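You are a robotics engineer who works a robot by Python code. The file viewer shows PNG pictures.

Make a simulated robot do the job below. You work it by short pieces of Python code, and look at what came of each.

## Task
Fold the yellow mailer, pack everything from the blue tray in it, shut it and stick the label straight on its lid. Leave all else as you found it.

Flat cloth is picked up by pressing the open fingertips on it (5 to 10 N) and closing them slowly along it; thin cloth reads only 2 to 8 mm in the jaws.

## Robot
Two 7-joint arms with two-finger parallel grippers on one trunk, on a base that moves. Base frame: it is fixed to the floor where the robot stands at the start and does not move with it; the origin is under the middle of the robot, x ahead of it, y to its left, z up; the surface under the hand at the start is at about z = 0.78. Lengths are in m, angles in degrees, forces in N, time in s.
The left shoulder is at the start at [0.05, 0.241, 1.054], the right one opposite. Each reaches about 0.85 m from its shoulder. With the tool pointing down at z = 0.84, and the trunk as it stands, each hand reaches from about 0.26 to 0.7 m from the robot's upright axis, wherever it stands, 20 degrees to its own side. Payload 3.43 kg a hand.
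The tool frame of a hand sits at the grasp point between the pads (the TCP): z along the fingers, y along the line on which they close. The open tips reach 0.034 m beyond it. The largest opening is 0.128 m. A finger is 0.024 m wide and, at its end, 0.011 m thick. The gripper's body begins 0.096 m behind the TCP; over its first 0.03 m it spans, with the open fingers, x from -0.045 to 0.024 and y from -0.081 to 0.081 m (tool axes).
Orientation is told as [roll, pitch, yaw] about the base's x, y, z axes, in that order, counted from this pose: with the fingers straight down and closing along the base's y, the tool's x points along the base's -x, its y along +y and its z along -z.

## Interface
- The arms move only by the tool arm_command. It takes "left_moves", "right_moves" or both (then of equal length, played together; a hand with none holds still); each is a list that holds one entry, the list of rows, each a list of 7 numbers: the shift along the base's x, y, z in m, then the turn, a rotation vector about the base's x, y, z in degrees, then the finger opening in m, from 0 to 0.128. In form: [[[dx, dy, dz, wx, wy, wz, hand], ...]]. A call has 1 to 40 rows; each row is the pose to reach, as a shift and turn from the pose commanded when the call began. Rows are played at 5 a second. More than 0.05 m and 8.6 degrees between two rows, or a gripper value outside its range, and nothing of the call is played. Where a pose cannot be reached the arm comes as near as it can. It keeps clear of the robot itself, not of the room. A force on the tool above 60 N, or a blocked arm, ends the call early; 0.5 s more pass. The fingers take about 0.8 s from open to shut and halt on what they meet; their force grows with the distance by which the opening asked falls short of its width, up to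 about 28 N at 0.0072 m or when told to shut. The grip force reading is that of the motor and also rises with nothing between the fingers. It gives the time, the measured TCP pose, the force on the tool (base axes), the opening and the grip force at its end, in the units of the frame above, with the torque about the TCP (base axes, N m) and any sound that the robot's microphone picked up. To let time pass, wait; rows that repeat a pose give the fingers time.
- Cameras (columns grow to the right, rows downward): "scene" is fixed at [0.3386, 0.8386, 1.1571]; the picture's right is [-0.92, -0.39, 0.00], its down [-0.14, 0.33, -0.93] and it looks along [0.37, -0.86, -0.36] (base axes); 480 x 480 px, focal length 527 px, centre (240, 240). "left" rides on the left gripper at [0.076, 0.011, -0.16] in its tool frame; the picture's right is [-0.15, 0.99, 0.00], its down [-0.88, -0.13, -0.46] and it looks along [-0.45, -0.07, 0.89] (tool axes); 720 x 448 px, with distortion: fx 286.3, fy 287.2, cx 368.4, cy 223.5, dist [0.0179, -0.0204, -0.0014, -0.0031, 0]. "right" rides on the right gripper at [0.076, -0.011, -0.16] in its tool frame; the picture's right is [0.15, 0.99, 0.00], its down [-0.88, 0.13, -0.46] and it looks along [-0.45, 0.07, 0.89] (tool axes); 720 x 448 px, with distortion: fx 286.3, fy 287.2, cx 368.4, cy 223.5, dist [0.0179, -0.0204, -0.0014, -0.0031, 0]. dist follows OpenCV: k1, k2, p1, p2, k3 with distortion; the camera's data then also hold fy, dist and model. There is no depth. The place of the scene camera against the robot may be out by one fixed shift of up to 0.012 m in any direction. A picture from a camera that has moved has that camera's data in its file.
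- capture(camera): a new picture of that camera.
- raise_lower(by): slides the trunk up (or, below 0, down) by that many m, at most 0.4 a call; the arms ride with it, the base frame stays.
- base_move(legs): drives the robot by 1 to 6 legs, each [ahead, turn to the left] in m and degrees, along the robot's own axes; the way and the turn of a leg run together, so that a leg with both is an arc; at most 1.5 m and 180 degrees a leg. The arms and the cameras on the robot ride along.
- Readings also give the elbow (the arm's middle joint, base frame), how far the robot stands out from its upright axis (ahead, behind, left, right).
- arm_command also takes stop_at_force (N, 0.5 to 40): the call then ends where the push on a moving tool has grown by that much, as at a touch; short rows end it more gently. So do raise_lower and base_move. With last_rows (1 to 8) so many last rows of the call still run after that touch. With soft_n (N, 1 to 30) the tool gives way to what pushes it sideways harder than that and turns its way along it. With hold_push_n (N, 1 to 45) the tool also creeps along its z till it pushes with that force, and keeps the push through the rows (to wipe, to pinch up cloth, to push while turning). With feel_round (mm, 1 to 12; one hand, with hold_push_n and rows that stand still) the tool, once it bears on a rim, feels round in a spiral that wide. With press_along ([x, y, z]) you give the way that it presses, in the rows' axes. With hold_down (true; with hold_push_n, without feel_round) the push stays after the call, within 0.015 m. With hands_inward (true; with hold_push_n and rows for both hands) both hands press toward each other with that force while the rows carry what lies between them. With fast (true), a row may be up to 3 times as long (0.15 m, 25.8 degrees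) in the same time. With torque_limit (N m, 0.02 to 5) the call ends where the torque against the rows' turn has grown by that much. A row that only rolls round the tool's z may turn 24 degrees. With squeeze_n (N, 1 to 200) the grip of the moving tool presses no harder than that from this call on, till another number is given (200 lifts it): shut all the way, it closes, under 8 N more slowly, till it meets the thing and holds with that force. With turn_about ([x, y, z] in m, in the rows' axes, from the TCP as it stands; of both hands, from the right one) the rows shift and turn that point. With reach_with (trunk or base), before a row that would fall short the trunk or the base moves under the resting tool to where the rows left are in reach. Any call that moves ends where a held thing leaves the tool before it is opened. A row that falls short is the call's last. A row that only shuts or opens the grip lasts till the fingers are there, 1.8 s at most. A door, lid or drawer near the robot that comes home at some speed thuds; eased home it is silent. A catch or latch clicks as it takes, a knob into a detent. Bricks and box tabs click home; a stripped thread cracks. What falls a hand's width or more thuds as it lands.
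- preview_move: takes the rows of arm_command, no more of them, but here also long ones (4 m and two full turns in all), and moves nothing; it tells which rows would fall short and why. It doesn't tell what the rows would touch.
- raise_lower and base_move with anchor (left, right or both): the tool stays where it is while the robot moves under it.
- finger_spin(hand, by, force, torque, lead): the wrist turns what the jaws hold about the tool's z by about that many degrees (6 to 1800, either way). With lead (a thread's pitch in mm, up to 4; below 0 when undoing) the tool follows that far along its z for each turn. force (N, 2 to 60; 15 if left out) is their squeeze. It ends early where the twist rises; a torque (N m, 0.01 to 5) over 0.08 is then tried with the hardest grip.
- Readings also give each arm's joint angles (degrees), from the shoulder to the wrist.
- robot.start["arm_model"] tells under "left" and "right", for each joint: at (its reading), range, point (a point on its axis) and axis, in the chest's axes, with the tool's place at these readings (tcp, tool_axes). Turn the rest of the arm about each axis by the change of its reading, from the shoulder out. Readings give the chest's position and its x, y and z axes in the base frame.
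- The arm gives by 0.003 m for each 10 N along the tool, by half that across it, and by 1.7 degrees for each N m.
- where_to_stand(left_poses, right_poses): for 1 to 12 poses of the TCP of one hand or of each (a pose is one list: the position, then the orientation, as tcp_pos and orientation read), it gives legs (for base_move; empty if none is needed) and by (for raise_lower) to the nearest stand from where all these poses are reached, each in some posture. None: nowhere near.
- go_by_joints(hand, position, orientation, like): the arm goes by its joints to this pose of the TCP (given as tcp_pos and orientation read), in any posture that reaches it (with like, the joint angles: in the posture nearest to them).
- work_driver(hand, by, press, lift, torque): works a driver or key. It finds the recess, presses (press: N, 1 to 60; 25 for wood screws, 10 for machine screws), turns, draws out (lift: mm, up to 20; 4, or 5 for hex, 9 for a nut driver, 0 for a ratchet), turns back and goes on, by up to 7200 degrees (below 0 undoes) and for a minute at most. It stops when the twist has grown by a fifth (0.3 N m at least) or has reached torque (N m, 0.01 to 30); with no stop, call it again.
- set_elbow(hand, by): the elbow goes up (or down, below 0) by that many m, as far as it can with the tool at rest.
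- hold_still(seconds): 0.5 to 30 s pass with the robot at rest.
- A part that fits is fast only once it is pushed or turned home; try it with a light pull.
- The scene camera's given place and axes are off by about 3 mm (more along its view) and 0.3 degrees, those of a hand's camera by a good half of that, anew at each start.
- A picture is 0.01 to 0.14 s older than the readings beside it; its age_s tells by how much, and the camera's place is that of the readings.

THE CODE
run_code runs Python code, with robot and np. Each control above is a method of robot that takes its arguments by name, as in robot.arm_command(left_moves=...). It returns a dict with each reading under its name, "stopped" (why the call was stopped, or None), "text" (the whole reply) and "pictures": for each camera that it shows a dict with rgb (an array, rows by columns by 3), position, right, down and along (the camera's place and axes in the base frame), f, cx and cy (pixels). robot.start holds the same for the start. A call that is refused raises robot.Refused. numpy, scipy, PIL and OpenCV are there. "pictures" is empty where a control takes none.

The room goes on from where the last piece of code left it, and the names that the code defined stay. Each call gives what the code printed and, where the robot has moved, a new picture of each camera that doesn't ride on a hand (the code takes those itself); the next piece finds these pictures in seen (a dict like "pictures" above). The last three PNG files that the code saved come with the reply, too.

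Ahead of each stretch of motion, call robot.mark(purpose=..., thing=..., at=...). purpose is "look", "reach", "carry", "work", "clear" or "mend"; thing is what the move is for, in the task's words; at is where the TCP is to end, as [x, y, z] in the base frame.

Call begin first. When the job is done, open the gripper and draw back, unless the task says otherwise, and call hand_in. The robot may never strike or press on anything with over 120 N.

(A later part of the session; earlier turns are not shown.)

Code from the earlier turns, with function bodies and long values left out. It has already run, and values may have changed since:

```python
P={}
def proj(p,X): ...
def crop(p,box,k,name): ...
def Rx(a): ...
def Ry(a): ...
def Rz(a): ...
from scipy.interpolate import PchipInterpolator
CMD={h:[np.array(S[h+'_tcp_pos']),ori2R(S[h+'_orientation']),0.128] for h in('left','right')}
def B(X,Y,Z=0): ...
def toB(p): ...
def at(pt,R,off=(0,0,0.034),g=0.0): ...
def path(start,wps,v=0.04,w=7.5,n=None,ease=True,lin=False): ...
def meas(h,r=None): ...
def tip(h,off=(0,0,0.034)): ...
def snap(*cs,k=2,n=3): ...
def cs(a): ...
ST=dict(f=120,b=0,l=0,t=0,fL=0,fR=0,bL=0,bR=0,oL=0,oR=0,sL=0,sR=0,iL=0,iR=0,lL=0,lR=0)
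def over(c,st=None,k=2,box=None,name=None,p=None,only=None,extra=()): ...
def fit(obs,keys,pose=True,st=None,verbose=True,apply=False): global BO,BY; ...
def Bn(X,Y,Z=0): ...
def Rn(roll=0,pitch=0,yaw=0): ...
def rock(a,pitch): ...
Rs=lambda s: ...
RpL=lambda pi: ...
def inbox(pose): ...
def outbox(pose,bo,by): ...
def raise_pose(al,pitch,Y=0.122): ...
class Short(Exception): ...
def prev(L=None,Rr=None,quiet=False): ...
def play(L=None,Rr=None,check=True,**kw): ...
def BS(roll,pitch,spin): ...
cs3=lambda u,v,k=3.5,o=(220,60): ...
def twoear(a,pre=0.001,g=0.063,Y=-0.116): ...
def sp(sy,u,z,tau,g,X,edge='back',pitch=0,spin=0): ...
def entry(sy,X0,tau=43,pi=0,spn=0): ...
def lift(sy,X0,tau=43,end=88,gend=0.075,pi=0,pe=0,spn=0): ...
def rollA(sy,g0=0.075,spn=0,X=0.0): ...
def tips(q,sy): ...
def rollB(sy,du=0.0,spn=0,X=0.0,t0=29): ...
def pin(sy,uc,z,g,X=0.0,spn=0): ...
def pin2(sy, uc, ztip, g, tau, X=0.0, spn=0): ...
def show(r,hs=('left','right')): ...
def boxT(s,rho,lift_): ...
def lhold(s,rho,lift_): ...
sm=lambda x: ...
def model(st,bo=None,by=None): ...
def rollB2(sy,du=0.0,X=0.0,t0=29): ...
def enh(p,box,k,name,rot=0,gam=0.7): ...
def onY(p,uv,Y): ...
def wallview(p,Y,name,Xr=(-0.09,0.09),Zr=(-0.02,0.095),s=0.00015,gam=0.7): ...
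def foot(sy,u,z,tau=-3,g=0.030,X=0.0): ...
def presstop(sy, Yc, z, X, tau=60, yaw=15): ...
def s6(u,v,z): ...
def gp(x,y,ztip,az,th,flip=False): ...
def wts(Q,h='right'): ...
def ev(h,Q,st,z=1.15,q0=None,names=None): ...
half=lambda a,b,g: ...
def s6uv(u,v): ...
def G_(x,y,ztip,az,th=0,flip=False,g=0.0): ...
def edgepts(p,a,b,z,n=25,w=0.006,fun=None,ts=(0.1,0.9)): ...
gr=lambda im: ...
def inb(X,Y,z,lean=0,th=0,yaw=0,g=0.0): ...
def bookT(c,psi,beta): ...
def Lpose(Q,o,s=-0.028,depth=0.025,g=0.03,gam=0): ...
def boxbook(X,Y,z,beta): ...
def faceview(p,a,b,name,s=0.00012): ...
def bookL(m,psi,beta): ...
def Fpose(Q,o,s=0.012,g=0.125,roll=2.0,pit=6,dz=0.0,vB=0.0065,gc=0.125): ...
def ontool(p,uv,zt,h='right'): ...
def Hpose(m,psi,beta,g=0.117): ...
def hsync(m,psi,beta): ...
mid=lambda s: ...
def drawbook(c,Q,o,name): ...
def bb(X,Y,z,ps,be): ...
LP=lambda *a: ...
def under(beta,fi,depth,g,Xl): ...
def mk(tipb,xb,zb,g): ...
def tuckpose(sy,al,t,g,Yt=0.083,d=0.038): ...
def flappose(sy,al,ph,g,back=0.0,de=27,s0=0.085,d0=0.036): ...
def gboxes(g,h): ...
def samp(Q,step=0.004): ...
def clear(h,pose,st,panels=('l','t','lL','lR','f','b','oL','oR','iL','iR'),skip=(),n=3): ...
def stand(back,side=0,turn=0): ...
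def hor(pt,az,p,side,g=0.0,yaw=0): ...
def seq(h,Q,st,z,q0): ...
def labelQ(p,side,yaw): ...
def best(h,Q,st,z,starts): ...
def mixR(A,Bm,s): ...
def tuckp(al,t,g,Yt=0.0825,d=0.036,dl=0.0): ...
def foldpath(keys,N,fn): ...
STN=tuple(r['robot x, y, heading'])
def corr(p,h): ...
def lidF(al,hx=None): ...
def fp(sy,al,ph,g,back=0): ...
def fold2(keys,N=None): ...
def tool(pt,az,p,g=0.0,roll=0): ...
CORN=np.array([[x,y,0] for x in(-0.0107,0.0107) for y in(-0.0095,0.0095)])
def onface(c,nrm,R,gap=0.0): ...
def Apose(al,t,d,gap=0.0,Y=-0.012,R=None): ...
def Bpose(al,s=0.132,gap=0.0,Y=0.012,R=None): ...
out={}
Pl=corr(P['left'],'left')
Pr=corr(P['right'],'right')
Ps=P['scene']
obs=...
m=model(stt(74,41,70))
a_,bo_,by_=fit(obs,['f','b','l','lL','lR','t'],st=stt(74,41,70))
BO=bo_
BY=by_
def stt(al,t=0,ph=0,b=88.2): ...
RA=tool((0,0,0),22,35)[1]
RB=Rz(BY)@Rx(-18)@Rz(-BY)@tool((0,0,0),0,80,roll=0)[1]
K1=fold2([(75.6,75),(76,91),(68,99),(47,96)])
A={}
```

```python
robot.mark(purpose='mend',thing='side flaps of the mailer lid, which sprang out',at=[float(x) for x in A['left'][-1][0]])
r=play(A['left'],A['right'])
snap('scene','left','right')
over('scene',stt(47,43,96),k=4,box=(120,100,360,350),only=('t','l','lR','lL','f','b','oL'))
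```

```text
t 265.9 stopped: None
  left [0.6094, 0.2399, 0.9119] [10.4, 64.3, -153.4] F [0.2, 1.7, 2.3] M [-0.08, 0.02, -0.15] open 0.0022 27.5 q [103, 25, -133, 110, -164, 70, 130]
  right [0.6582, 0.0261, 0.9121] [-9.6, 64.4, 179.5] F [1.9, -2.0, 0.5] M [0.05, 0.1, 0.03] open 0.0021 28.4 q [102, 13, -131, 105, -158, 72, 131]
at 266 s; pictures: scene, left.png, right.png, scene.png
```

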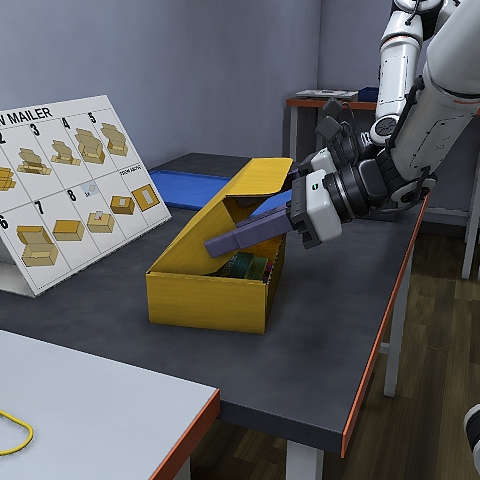

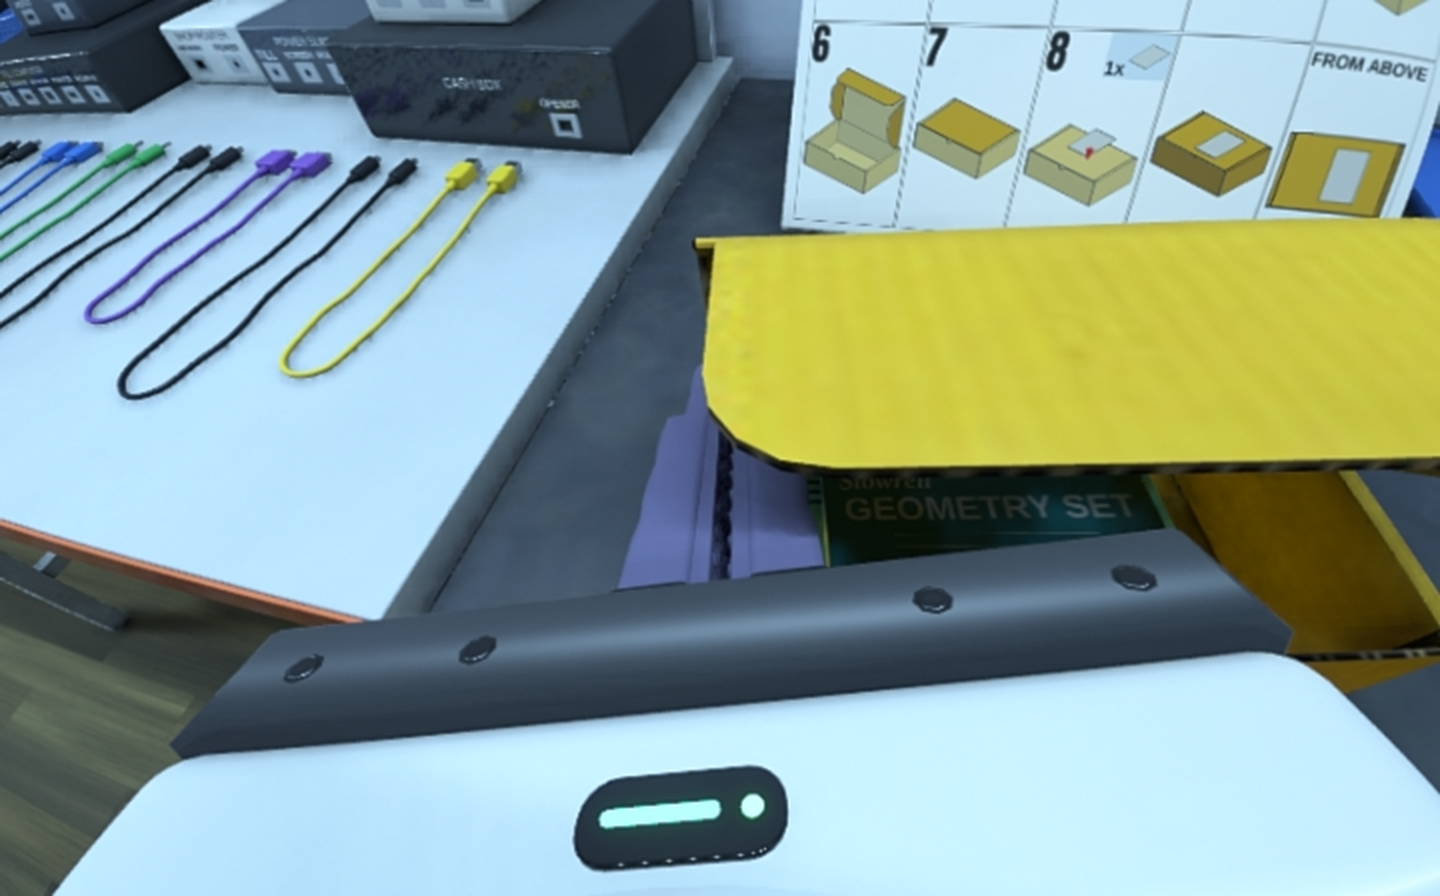

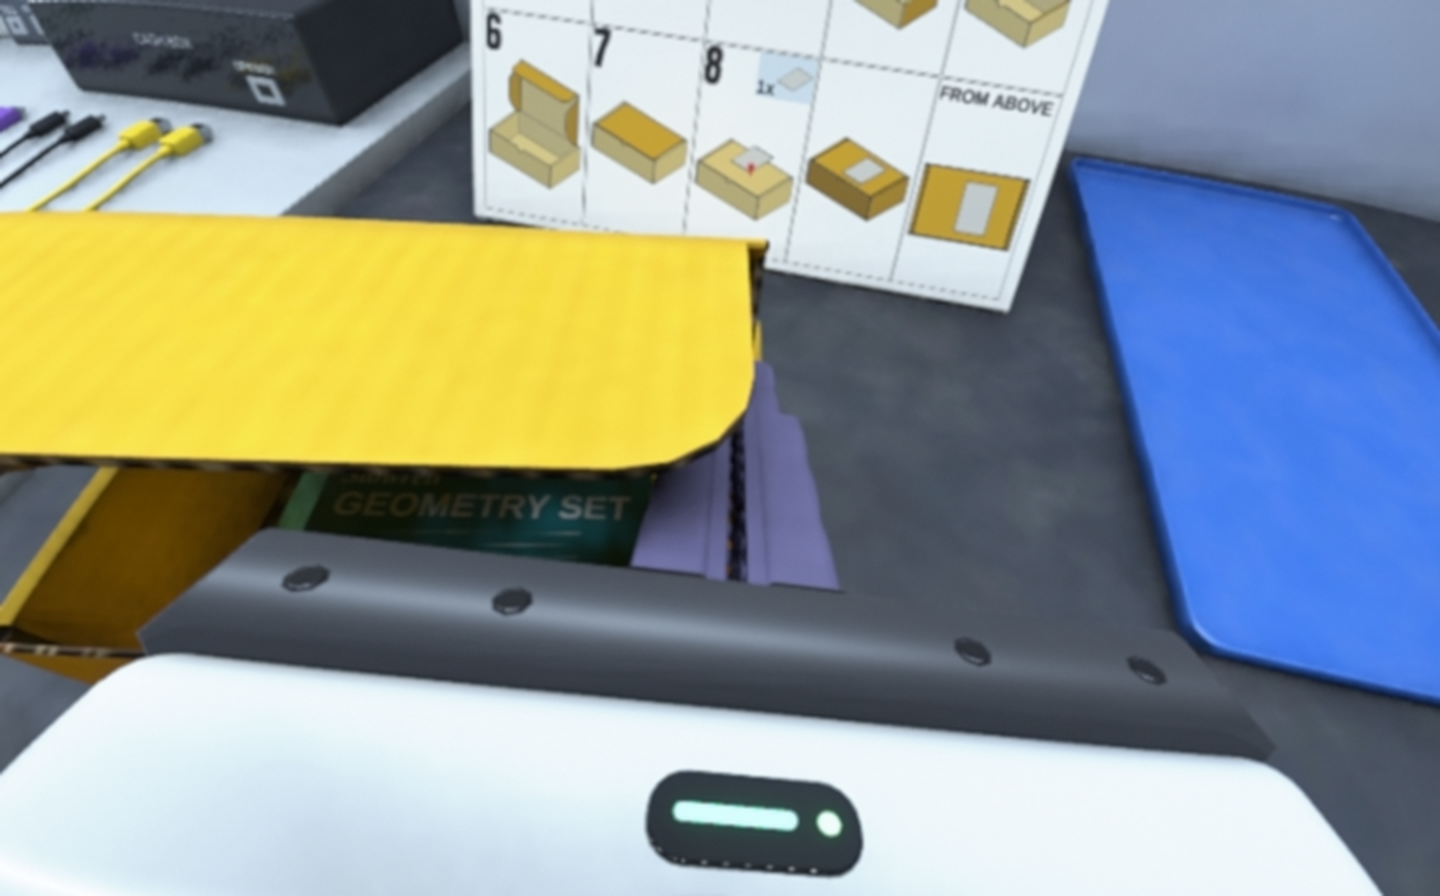

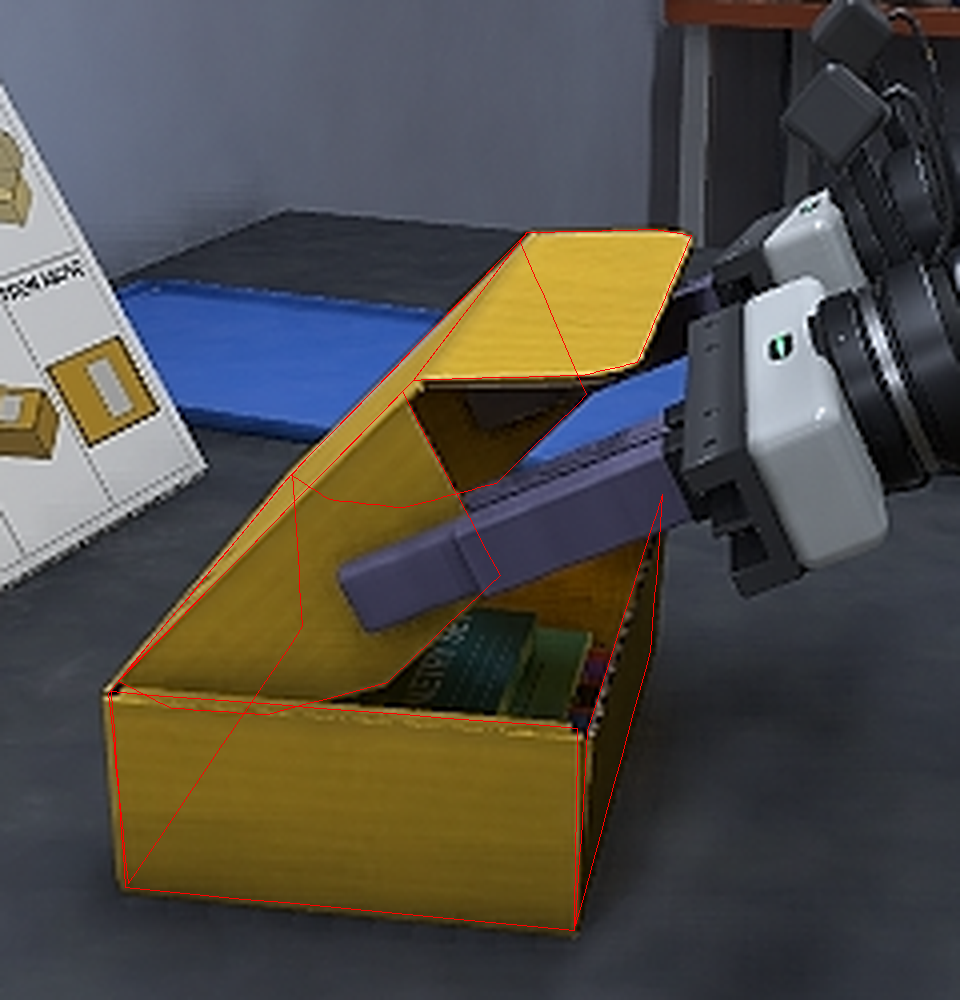

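```python
c=CMD['left']; o=(c[0],c[1],0.026); b=fp(1,47,91.5,0.026,0.056)
wl=[b+(0.025,),at(B(-0.066,0.152,0.172),mixR(b[1],RB,0.35),g=0.012)+(0.03,),at(B(-0.03,0.112,0.224),mixR(b[1],RB,0.7),g=0.0)+(0.035,),Bpose(47,0.134,0.02,Y=0.03)+(0.035,),Bpose(47,0.132,-0.0005)+(0.012,)]
L=[o]+path(o,wl)
cl=[clear('left',q,stt(47.5,43,90),n=1)[0] for q in L[1:]]; print(len(L),cl)
if min(x[0] for x in cl[:-2])>3:
    robot.mark(purpose='reach',thing='top of the mailer lid',at=[float(x) for x in L[-1][0]])
    r=play(L,None); 
    snap('scene','left','right')
    over('scene',stt(47,43,90),k=4,box=(120,100,360,350),only=('t','l','lR','lL','f','b','oL'))
    print(r['right_contact_force'],r['right_moment'])
```

```text
15 [(6.2, 'lL', 'tip-'), (9.0, 'lL', 'tip-'), (15.3, 'lL', 'tip-'), (11.9, 't', 'fin+'), (22.5, 't', 'fin+'), (24.8, 't', 'tip+'), (13.1, 't', 'tip+'), (23.9, 't', 'tip+'), (20.5, 't', 'tip-'), (21.0, 'l', 'tip-'), (21.0, 'l', 'tip-'), (13.9, 'l', 'tip-'), (5.0, 'l', 'tip-'), (0.5, 'l', 'tip-')]
t 269.7 stopped: None
  left [0.6575, 0.1609, 0.9932] [18.1, 9.5, -164.3] F [1.2, 0.4, 0.5] M [0.03, 0.03, 0.0] open 0.0 20.6 q [105, 15, -106, 57, -64, 69, 40]
[0.6, 0.2, 0.1] [-0.12, 0.2, 0.0]
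at 270 s; pictures: scene, left.png, right.png, scene.png
```

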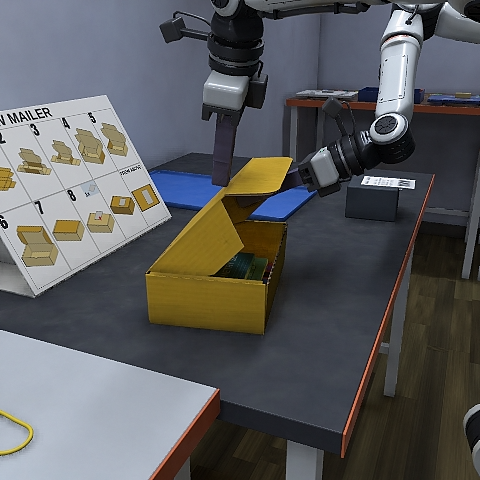

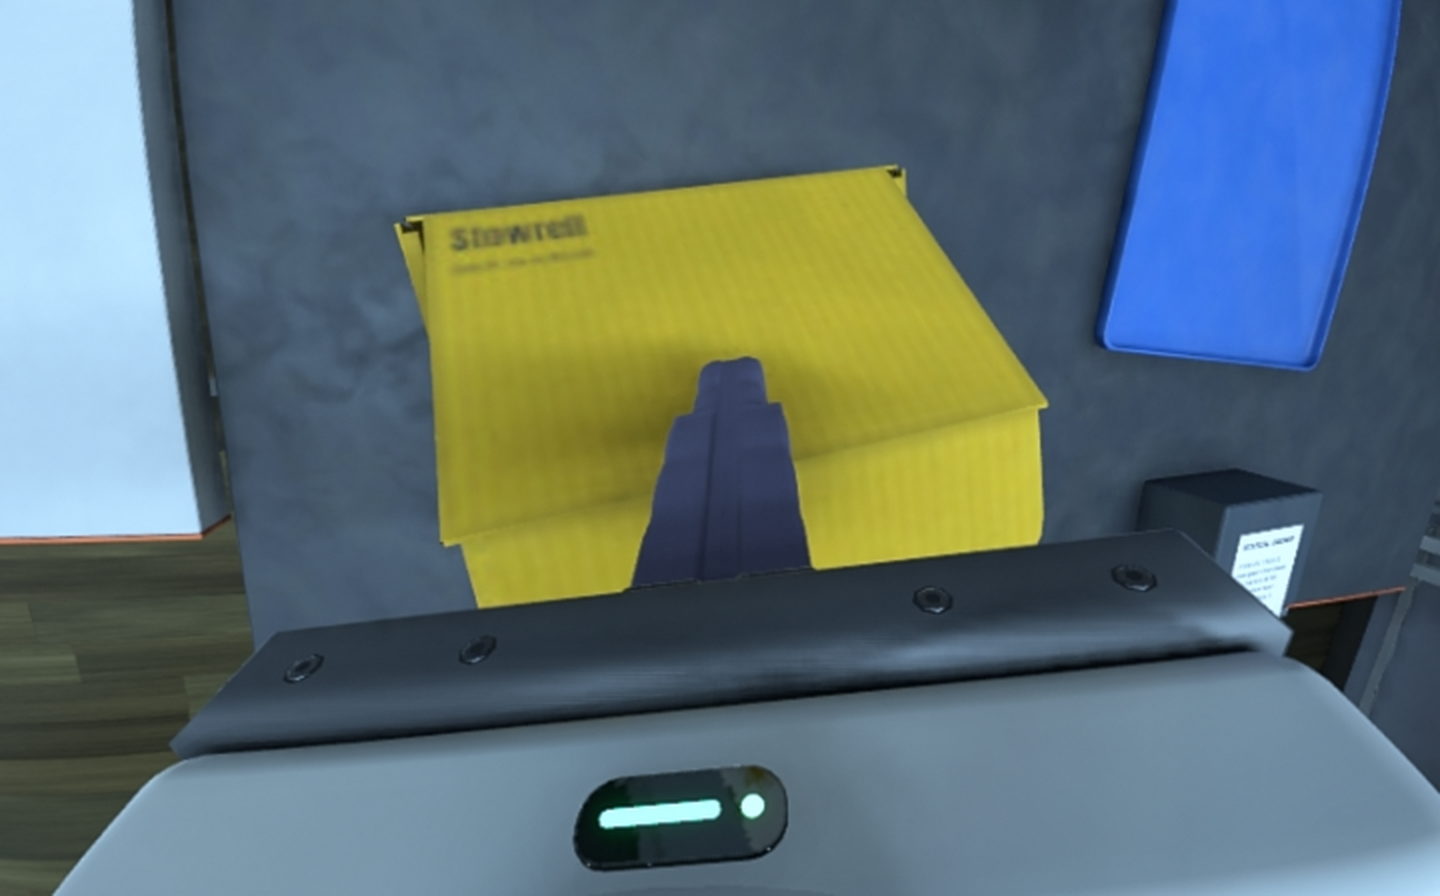

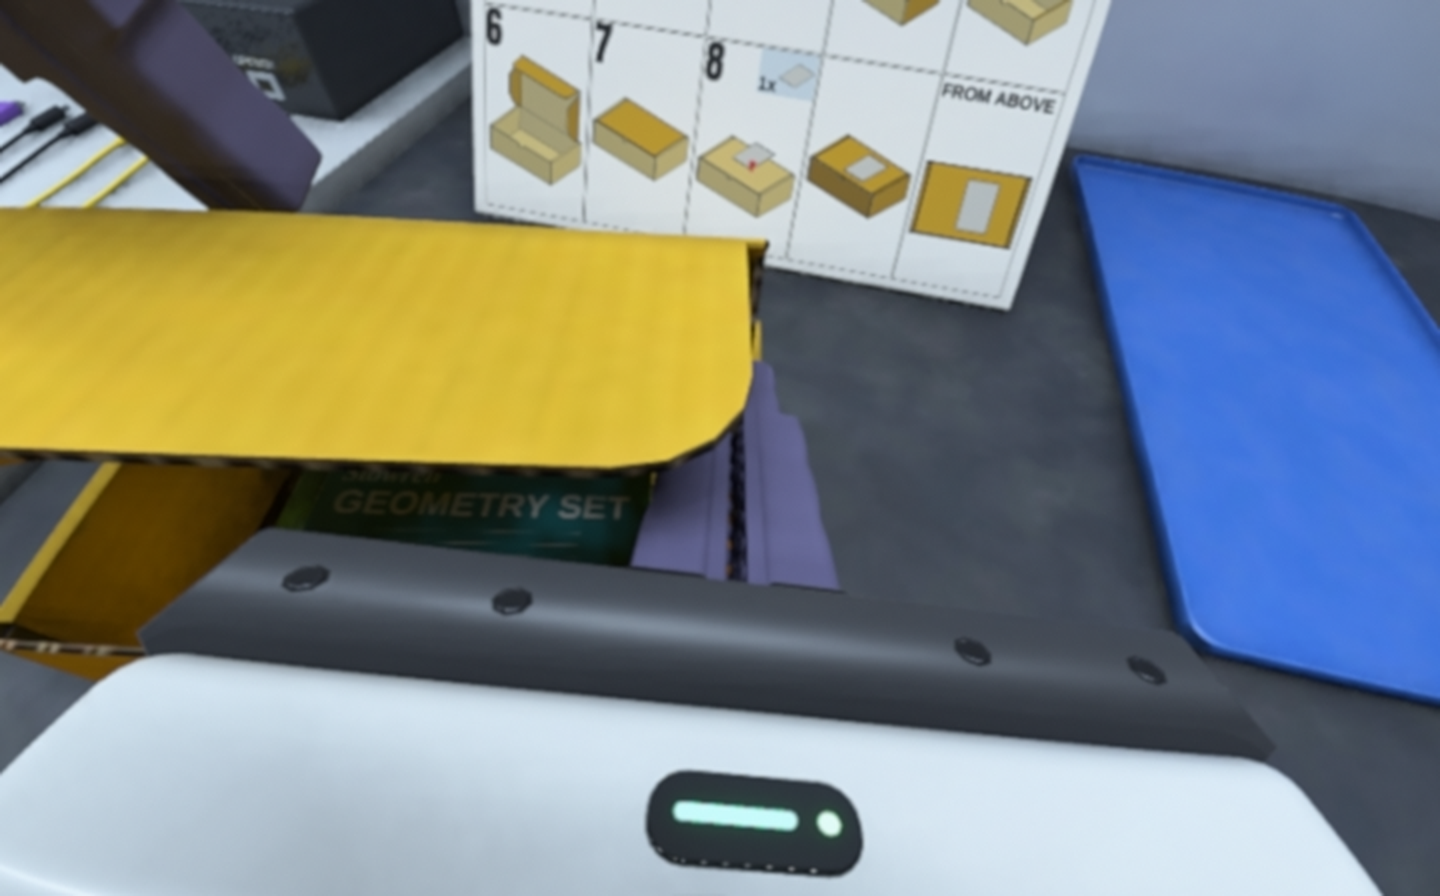

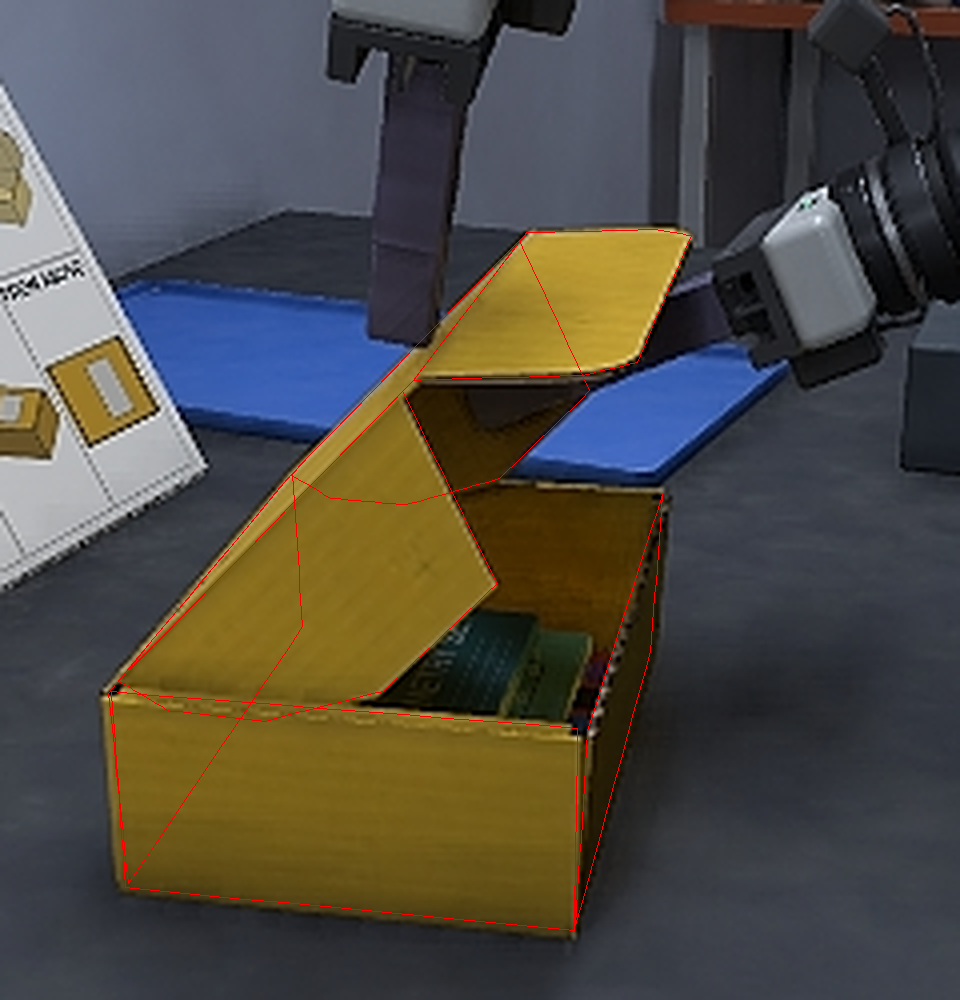

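```python
c=CMD['right']; o=(c[0],c[1],0.026); b=fp(-1,47,91.5,0.026,0.056)
pre=Apose(46,43,0.055,0.010,Y=-0.022)
wr=[b+(0.025,),at(B(-0.072,-0.15,0.17),mixR(b[1],RA,0.5),g=0.012)+(0.03,),at(B(-0.078,-0.112,0.222),mixR(b[1],RA,0.85),g=0.0)+(0.035,),at(B(-0.076,-0.055,0.228),RA,g=0.0)+(0.035,),pre+(0.025,)]
R1=[o]+path(o,wr)
keys=np.array([(46,43,0.055,0.010),(44.5,54,0.055,0),(41,72,0.055,0),(36,92,0.057,0),(31.5,105,0.061,0),(29,108,0.060,0)]); ss=np.array([0,1.3,3,5,6.6,7.4])
f=PchipInterpolator(ss,keys); KK=[f(s) for s in np.r_[np.linspace(0,7.0,10)[1:],7.4]]
R2=[Apose(*k) for k in KK]; L2=[Bpose(k[0],gap=-0.0005) for k in KK]
L1=[Bpose(a,gap=-0.0005) for a in np.r_[[47]*5,np.linspace(47,46,len(R1)-5)]]
cl=[clear('right',q,stt(47,43,90),n=1)[0] for q in R1[1:]]; print(len(R1),cl)
print([clear('right',q,stt(k[0],k[1],90),panels=('f','oR','iR'),n=1)[0][0] for q,k in zip(R2,KK)])
if min(x[0] for x in cl)>3:
    robot.mark(purpose='work',thing='fold the tuck of the mailer under the lid',at=[float(x) for x in R2[-1][0]])
    r=play(L1+L2,R1+R2)
    snap('scene','left','right')
    over('scene',stt(29,108,90),k=4,box=(120,100,360,350),only=('t','l','lR','lL','f','b','oL'))
```

```text
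12 [(4.7, 'lR', 'tip+'), (5.8, 'lR', 'tip+'), (13.6, 'lR', 'tip+'), (18.0, 't', 'fin-'), (26.8, 't', 'tip-'), (15.0, 't', 'tip-'), (15.5, 't', 'tip-'), (20.9, 't', 'tip-'), (22.4, 't', 'tip-'), (14.7, 't', 'tip-'), (7.5, 't', 'tip-')]
[111.6, 98.7, 85.3, 71.5, 57.8, 44.5, 32.8, 21.7, 13.5, 10.3]
t 275.2 stopped: None
  left [0.6298, 0.1547, 0.9605] [18.1, 9.4, -164.4] F [-0.2, 0.4, 1.0] M [0.02, -0.01, 0.02] open 0.0 21.2 q [104, 20, -109, 69, -67, 62, 47]
  right [0.5708, 0.0958, 0.8975] [-0.1, 55.1, -145.1] F [-1.9, 0.6, 2.2] M [0.02, 0.04, 0.02] open 0.0 20.1 q [99, 18, -123, 113, -159, 58, 107]
at 275 s; pictures: scene, left.png, right.png, scene.png
```

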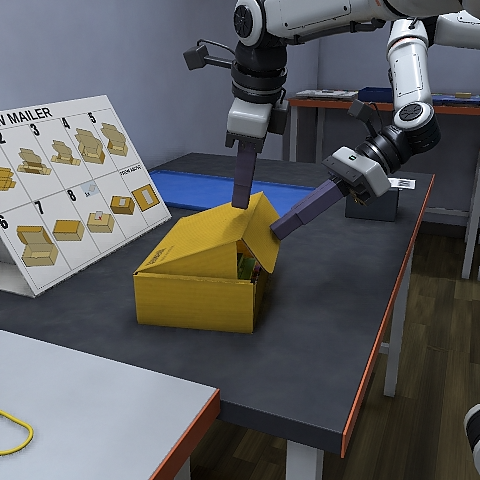

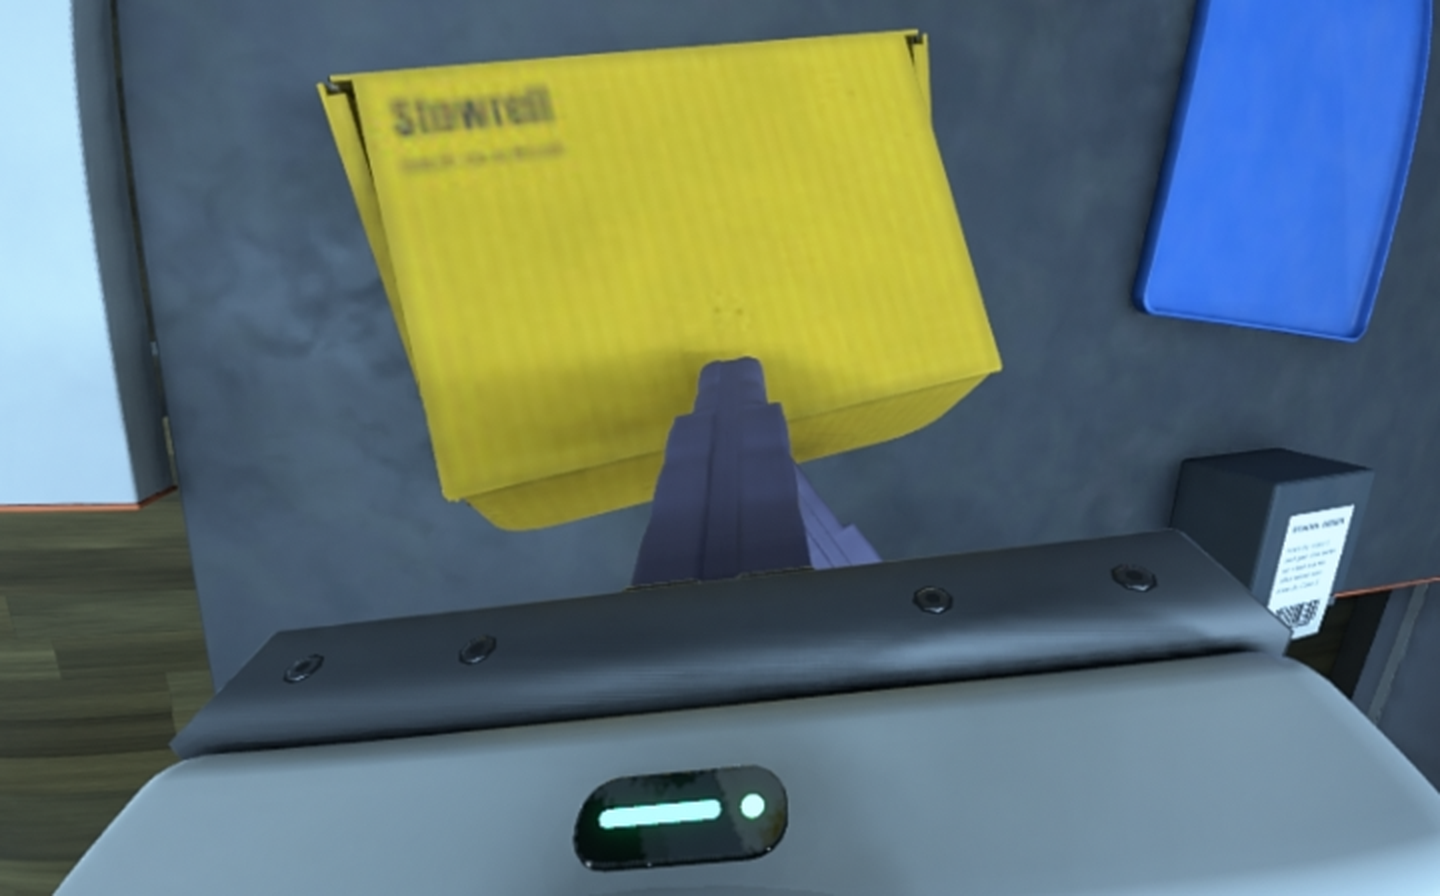

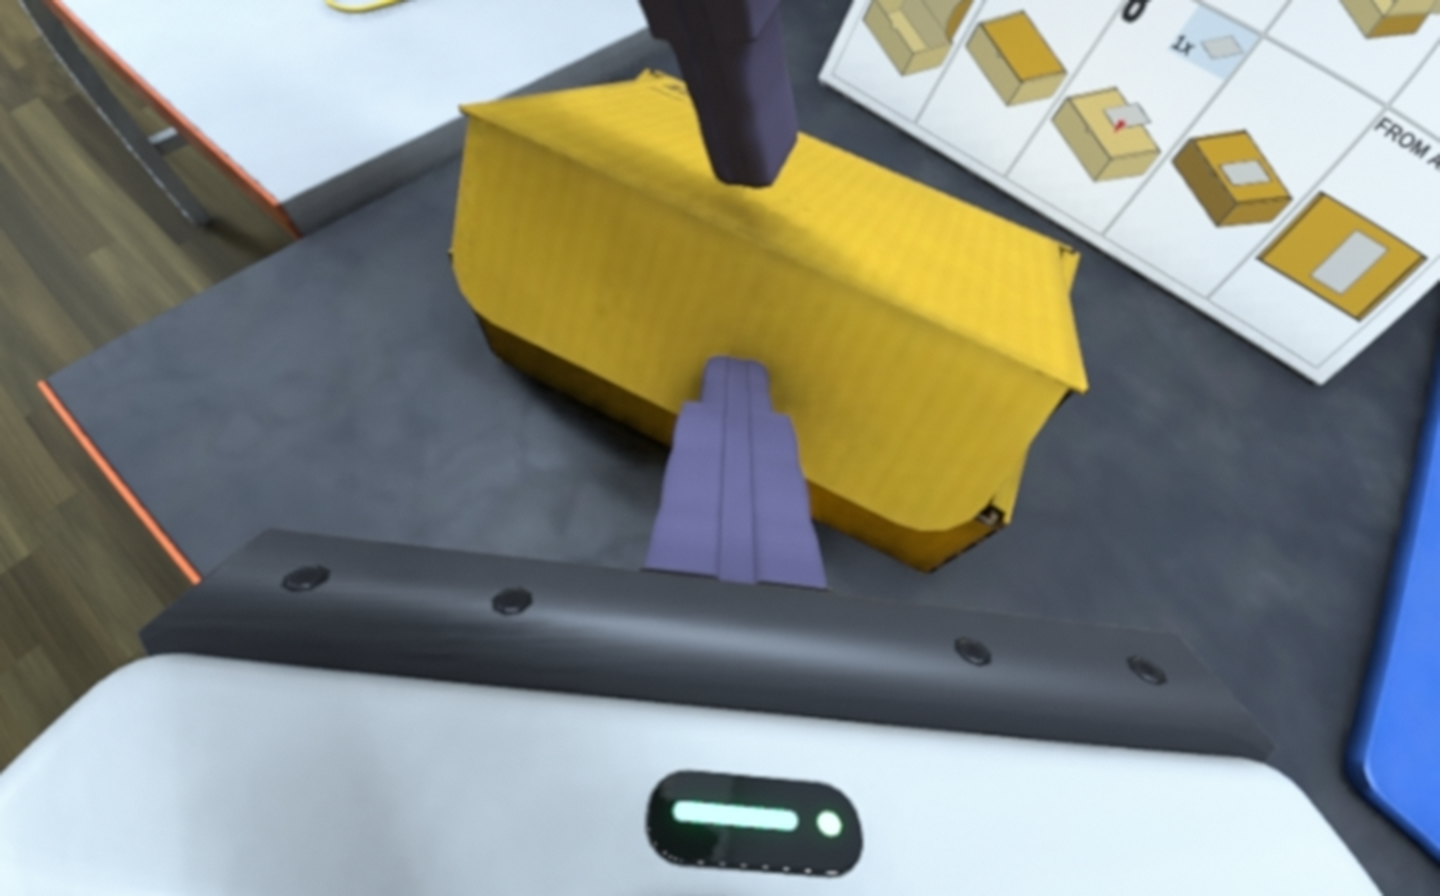

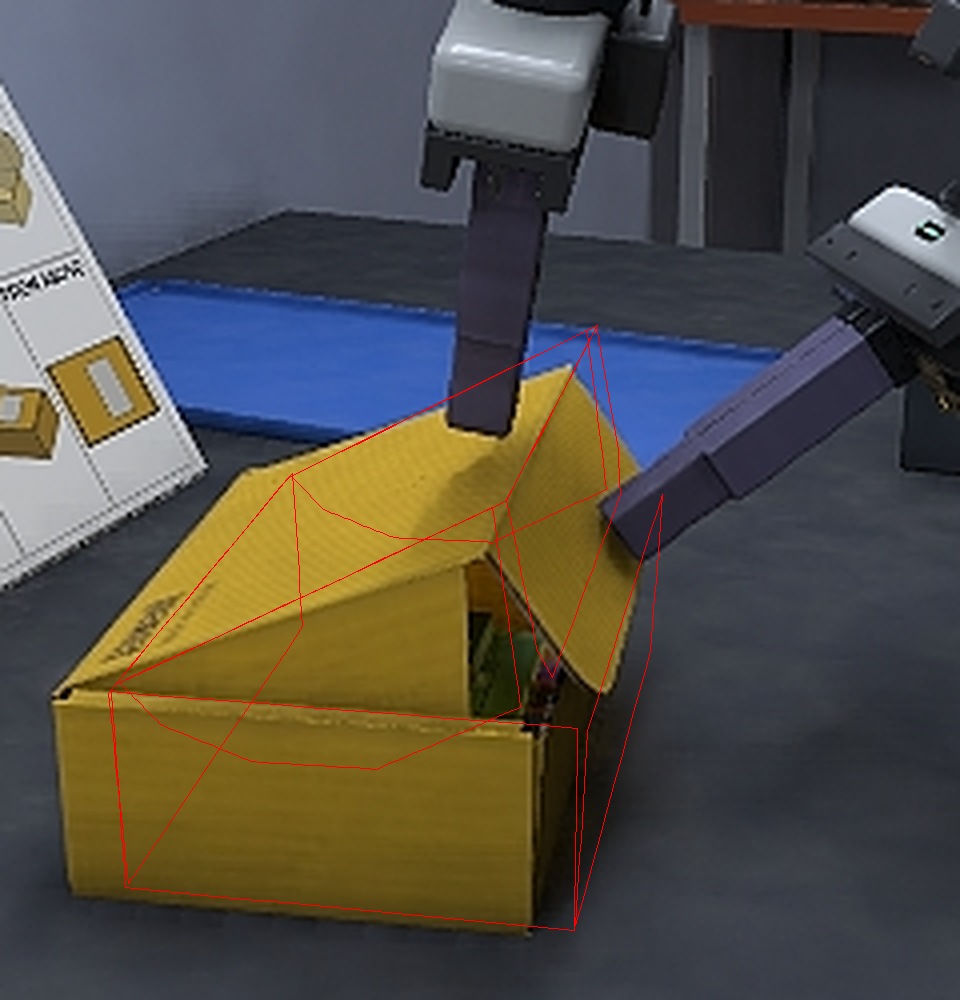

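```python
Pl=corr(P['left'],'left'); Pr=corr(P['right'],'right'); Ps=P['scene']
def s4(u,v): return ((u/4+120)*2,(v/4+100)*2)
obs=[(Ps,'oL',0,s4(528,932)),(Ps,'oL',1,s4(72,890)),(Ps,'oL',2,s4(55,697)),(Ps,'oL',3,s4(530,735)),(Ps,'l',2,s4(484,550)),(Ps,'l',3,s4(570,368)),(Ps,'lL',(4,5),s4(470,700)),
(Pl,'oL',2,(320,87)),(Pl,'oR',2,(927,36)),(Pl,'l',2,(444,497)),(Pl,'l',3,(1000,370)),(Pl,'b',2,(331,79)),(Pl,'b',3,(916,32)),(Pl,'t',(3,4),(540,528)),(Pl,'t',(3,4),(890,439)),
(Pr,'l',2,(462,109)),(Pr,'l',3,(1085,389)),(Pr,'oR',2,(1078,256)),(Pr,'oR',3,(1009,520)),(Pr,'oR',0,(933,571)),(Pr,'t',(3,4),(500,326)),(Pr,'t',(3,4),(900,524))]
a_,bo_,by_=fit(obs,['b','l','t'],st=stt(22,72,90))
print(Rz(BY).T@(bo_-BO), 180-a_['b']-a_['l'])
```

```text
{'b': np.float64(87.9), 'l': np.float64(70.6), 't': np.float64(76.5)} [0.6842 0.1459 0.782 ] 13.64 res [ -1.  -2.   3.  -1.   4.  -2.  -1.  -5.  -2.   3.  -1.  -0.   1.   6.
  -1.  -1.   0.   7.   0.   1.  -4.   4.  -1.   1.  -0.   1.   2.  -4.
  -3.  -1.  -1.  -2.  -6.  -4.  -5. -10.   0.  -2.  -2.]
[0.01874756 0.00220927 0.        ] 21.44288558516766
at 275 s; pictures: none, as the robot has not moved
```

```python
ST.update(a_); BO=bo_; BY=by_; HX=0.0843
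def stt(al,t=0,ph=0,b=87.9):
    s=dict(ST); s.update(b=b,l=180-b-al,t=t,lL=ph,lR=ph); return s
over('scene',ST,k=4,box=(120,100,360,350),only=('t','l','lL','f','b','oL'),name='a.png')
over('left',ST,p=Pl,only=('t','l','f','b','oL','oR'),name='b.png'); over('right',ST,p=Pr,only=('t','l','f','b','oL','oR'),name='c.png')
print('R tip',toB(tip('right')),clear('right',meas('right')+(0,),ST),'L tip',toB(tip('left')),clear('left',meas('left')+(0,),ST))
pR,RR=meas('right'); H,e,n=lidF(21.44); dt=e*cs(76.5)[0]+n*cs(76.5)[1]; no=e*cs(76.5)[1]-n*cs(76.5)[0]
for c in CORN: q=toB(pR+RR@(c+[0,0,0.034]))-H-0.159*e; print('d %.4f off %.4f'%(q@dt,q@no))
def backstop(p,lean,depth,gap=0.0,Y=0.0,g=0.0):
    R=Rz(BY)@Ry(p-90)@Rx(-lean)@Rz(-BY)@tool((0,0,0),0,90)[1]   # lean about the pitched x axis keeps the flat underside facing the hinge
    Rb=Rz(BY).T@R; zz=np.array([cs(p)[0],0,-cs(p)[1]])
    return at(B(*(np.array([HX,Y,0.0753])+Rb[:,0]*(0.011+0.002+gap)+Rb[:,2]*depth)),R,g=g)
for p in (55,60,65,70):
  for lean in (15,25):
    q=backstop(p,lean,0.016); print(p,lean,clear('left',q,stt(32,100,90),n=4)); ev('left',[q],STN,1.148)
```

```text
R tip [-0.09605847 -0.01175324  0.09604707] [(1.9, 't', 'tip+'), (4.7, 't', 'tip-'), (18.1, 'f', 'tip+')] L tip [-0.04516075  0.01102653  0.14661642] [(10.5, 'l', 'tip-'), (11.1, 't', 'tip-'), (13.3, 'l', 'tip+')]
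d 0.0616 off 0.0076
d 0.0577 off 0.0019
d 0.0407 off 0.0083
d 0.0367 off 0.0026
55 15 [(1.4, 'b', 'tip+'), (1.4, 'b', 'tip-'), (1.4, 'l', 'tip+'), (1.4, 'l', 'tip-')]
     [0.766 0.17  0.879] [  91    6 -116   45  -83   37   40] err 0.000 0.0 elbow [0.35 0.3  1.15]
55 25 [(1.4, 'b', 'tip+'), (1.4, 'b', 'tip-'), (1.4, 'l', 'tip+'), (1.4, 'l', 'tip-')]
     [0.766 0.173 0.878] [  87   11 -106   45  -74   34   22] err 0.000 0.0 elbow [0.34 0.33 1.12]
60 15 [(1.5, 'b', 'tip+'), (1.5, 'b', 'tip-'), (1.5, 'l', 'tip+'), (1.5, 'l', 'tip-')]
     [0.768 0.171 0.879] [  89    2 -112   34  -75   44   29] err 0.000 0.0 elbow [0.36 0.28 1.14]
60 25 [(1.5, 'b', 'tip+'), (1.5, 'b', 'tip-'), (1.5, 'l', 'tip+'), (1.5, 'l', 'tip-')]
     [0.767 0.174 0.878] [  85    7 -103   34  -68   42   15] err 0.000 0.0 elbow [0.35 0.3  1.12]
65 15 [(1.5, 'b', 'tip+'), (1.5, 'b', 'tip-'), (1.5, 'l', 'tip+'), (1.5, 'l', 'tip-')]
     [0.769 0.171 0.879] [  85  -10 -109    8  -65   55   12] err 0.001 0.3 elbow [0.36 0.22 1.12]
65 25 [(1.5, 'b', 'tip+'), (1.5, 'b', 'tip-'), (1.5, 'l', 'tip+'), (1.5, 'l', 'tip-')]
     [0.769 0.174 0.878] [  83   -5 -101    9  -59   54    1] err 0.000 0.1 elbow [0.36 0.24 1.11]
70 15 [(1.5, 'b', 'tip+'), (1.5, 'b', 'tip-'), (1.5, 'l', 'tip+'), (1.5, 'l', 'tip-')]
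     [0.771 0.172 0.878] [  85   -9 -105    8  -67   57   13] err 0.010 3.0 elbow [0.36 0.22 1.12]
70 25 [(1.5, 'b', 'tip+'), (1.5, 'b', 'tip-'), (1.5, 'l', 'tip+'), (1.5, 'l', 'tip-')]
     [0.771 0.175 0.877] [  84   -5 -102    8  -57   56    2] err 0.009 2.6 elbow [0.36 0.24 1.11]
at 275 s; pictures: a.png, b.png, c.png
```

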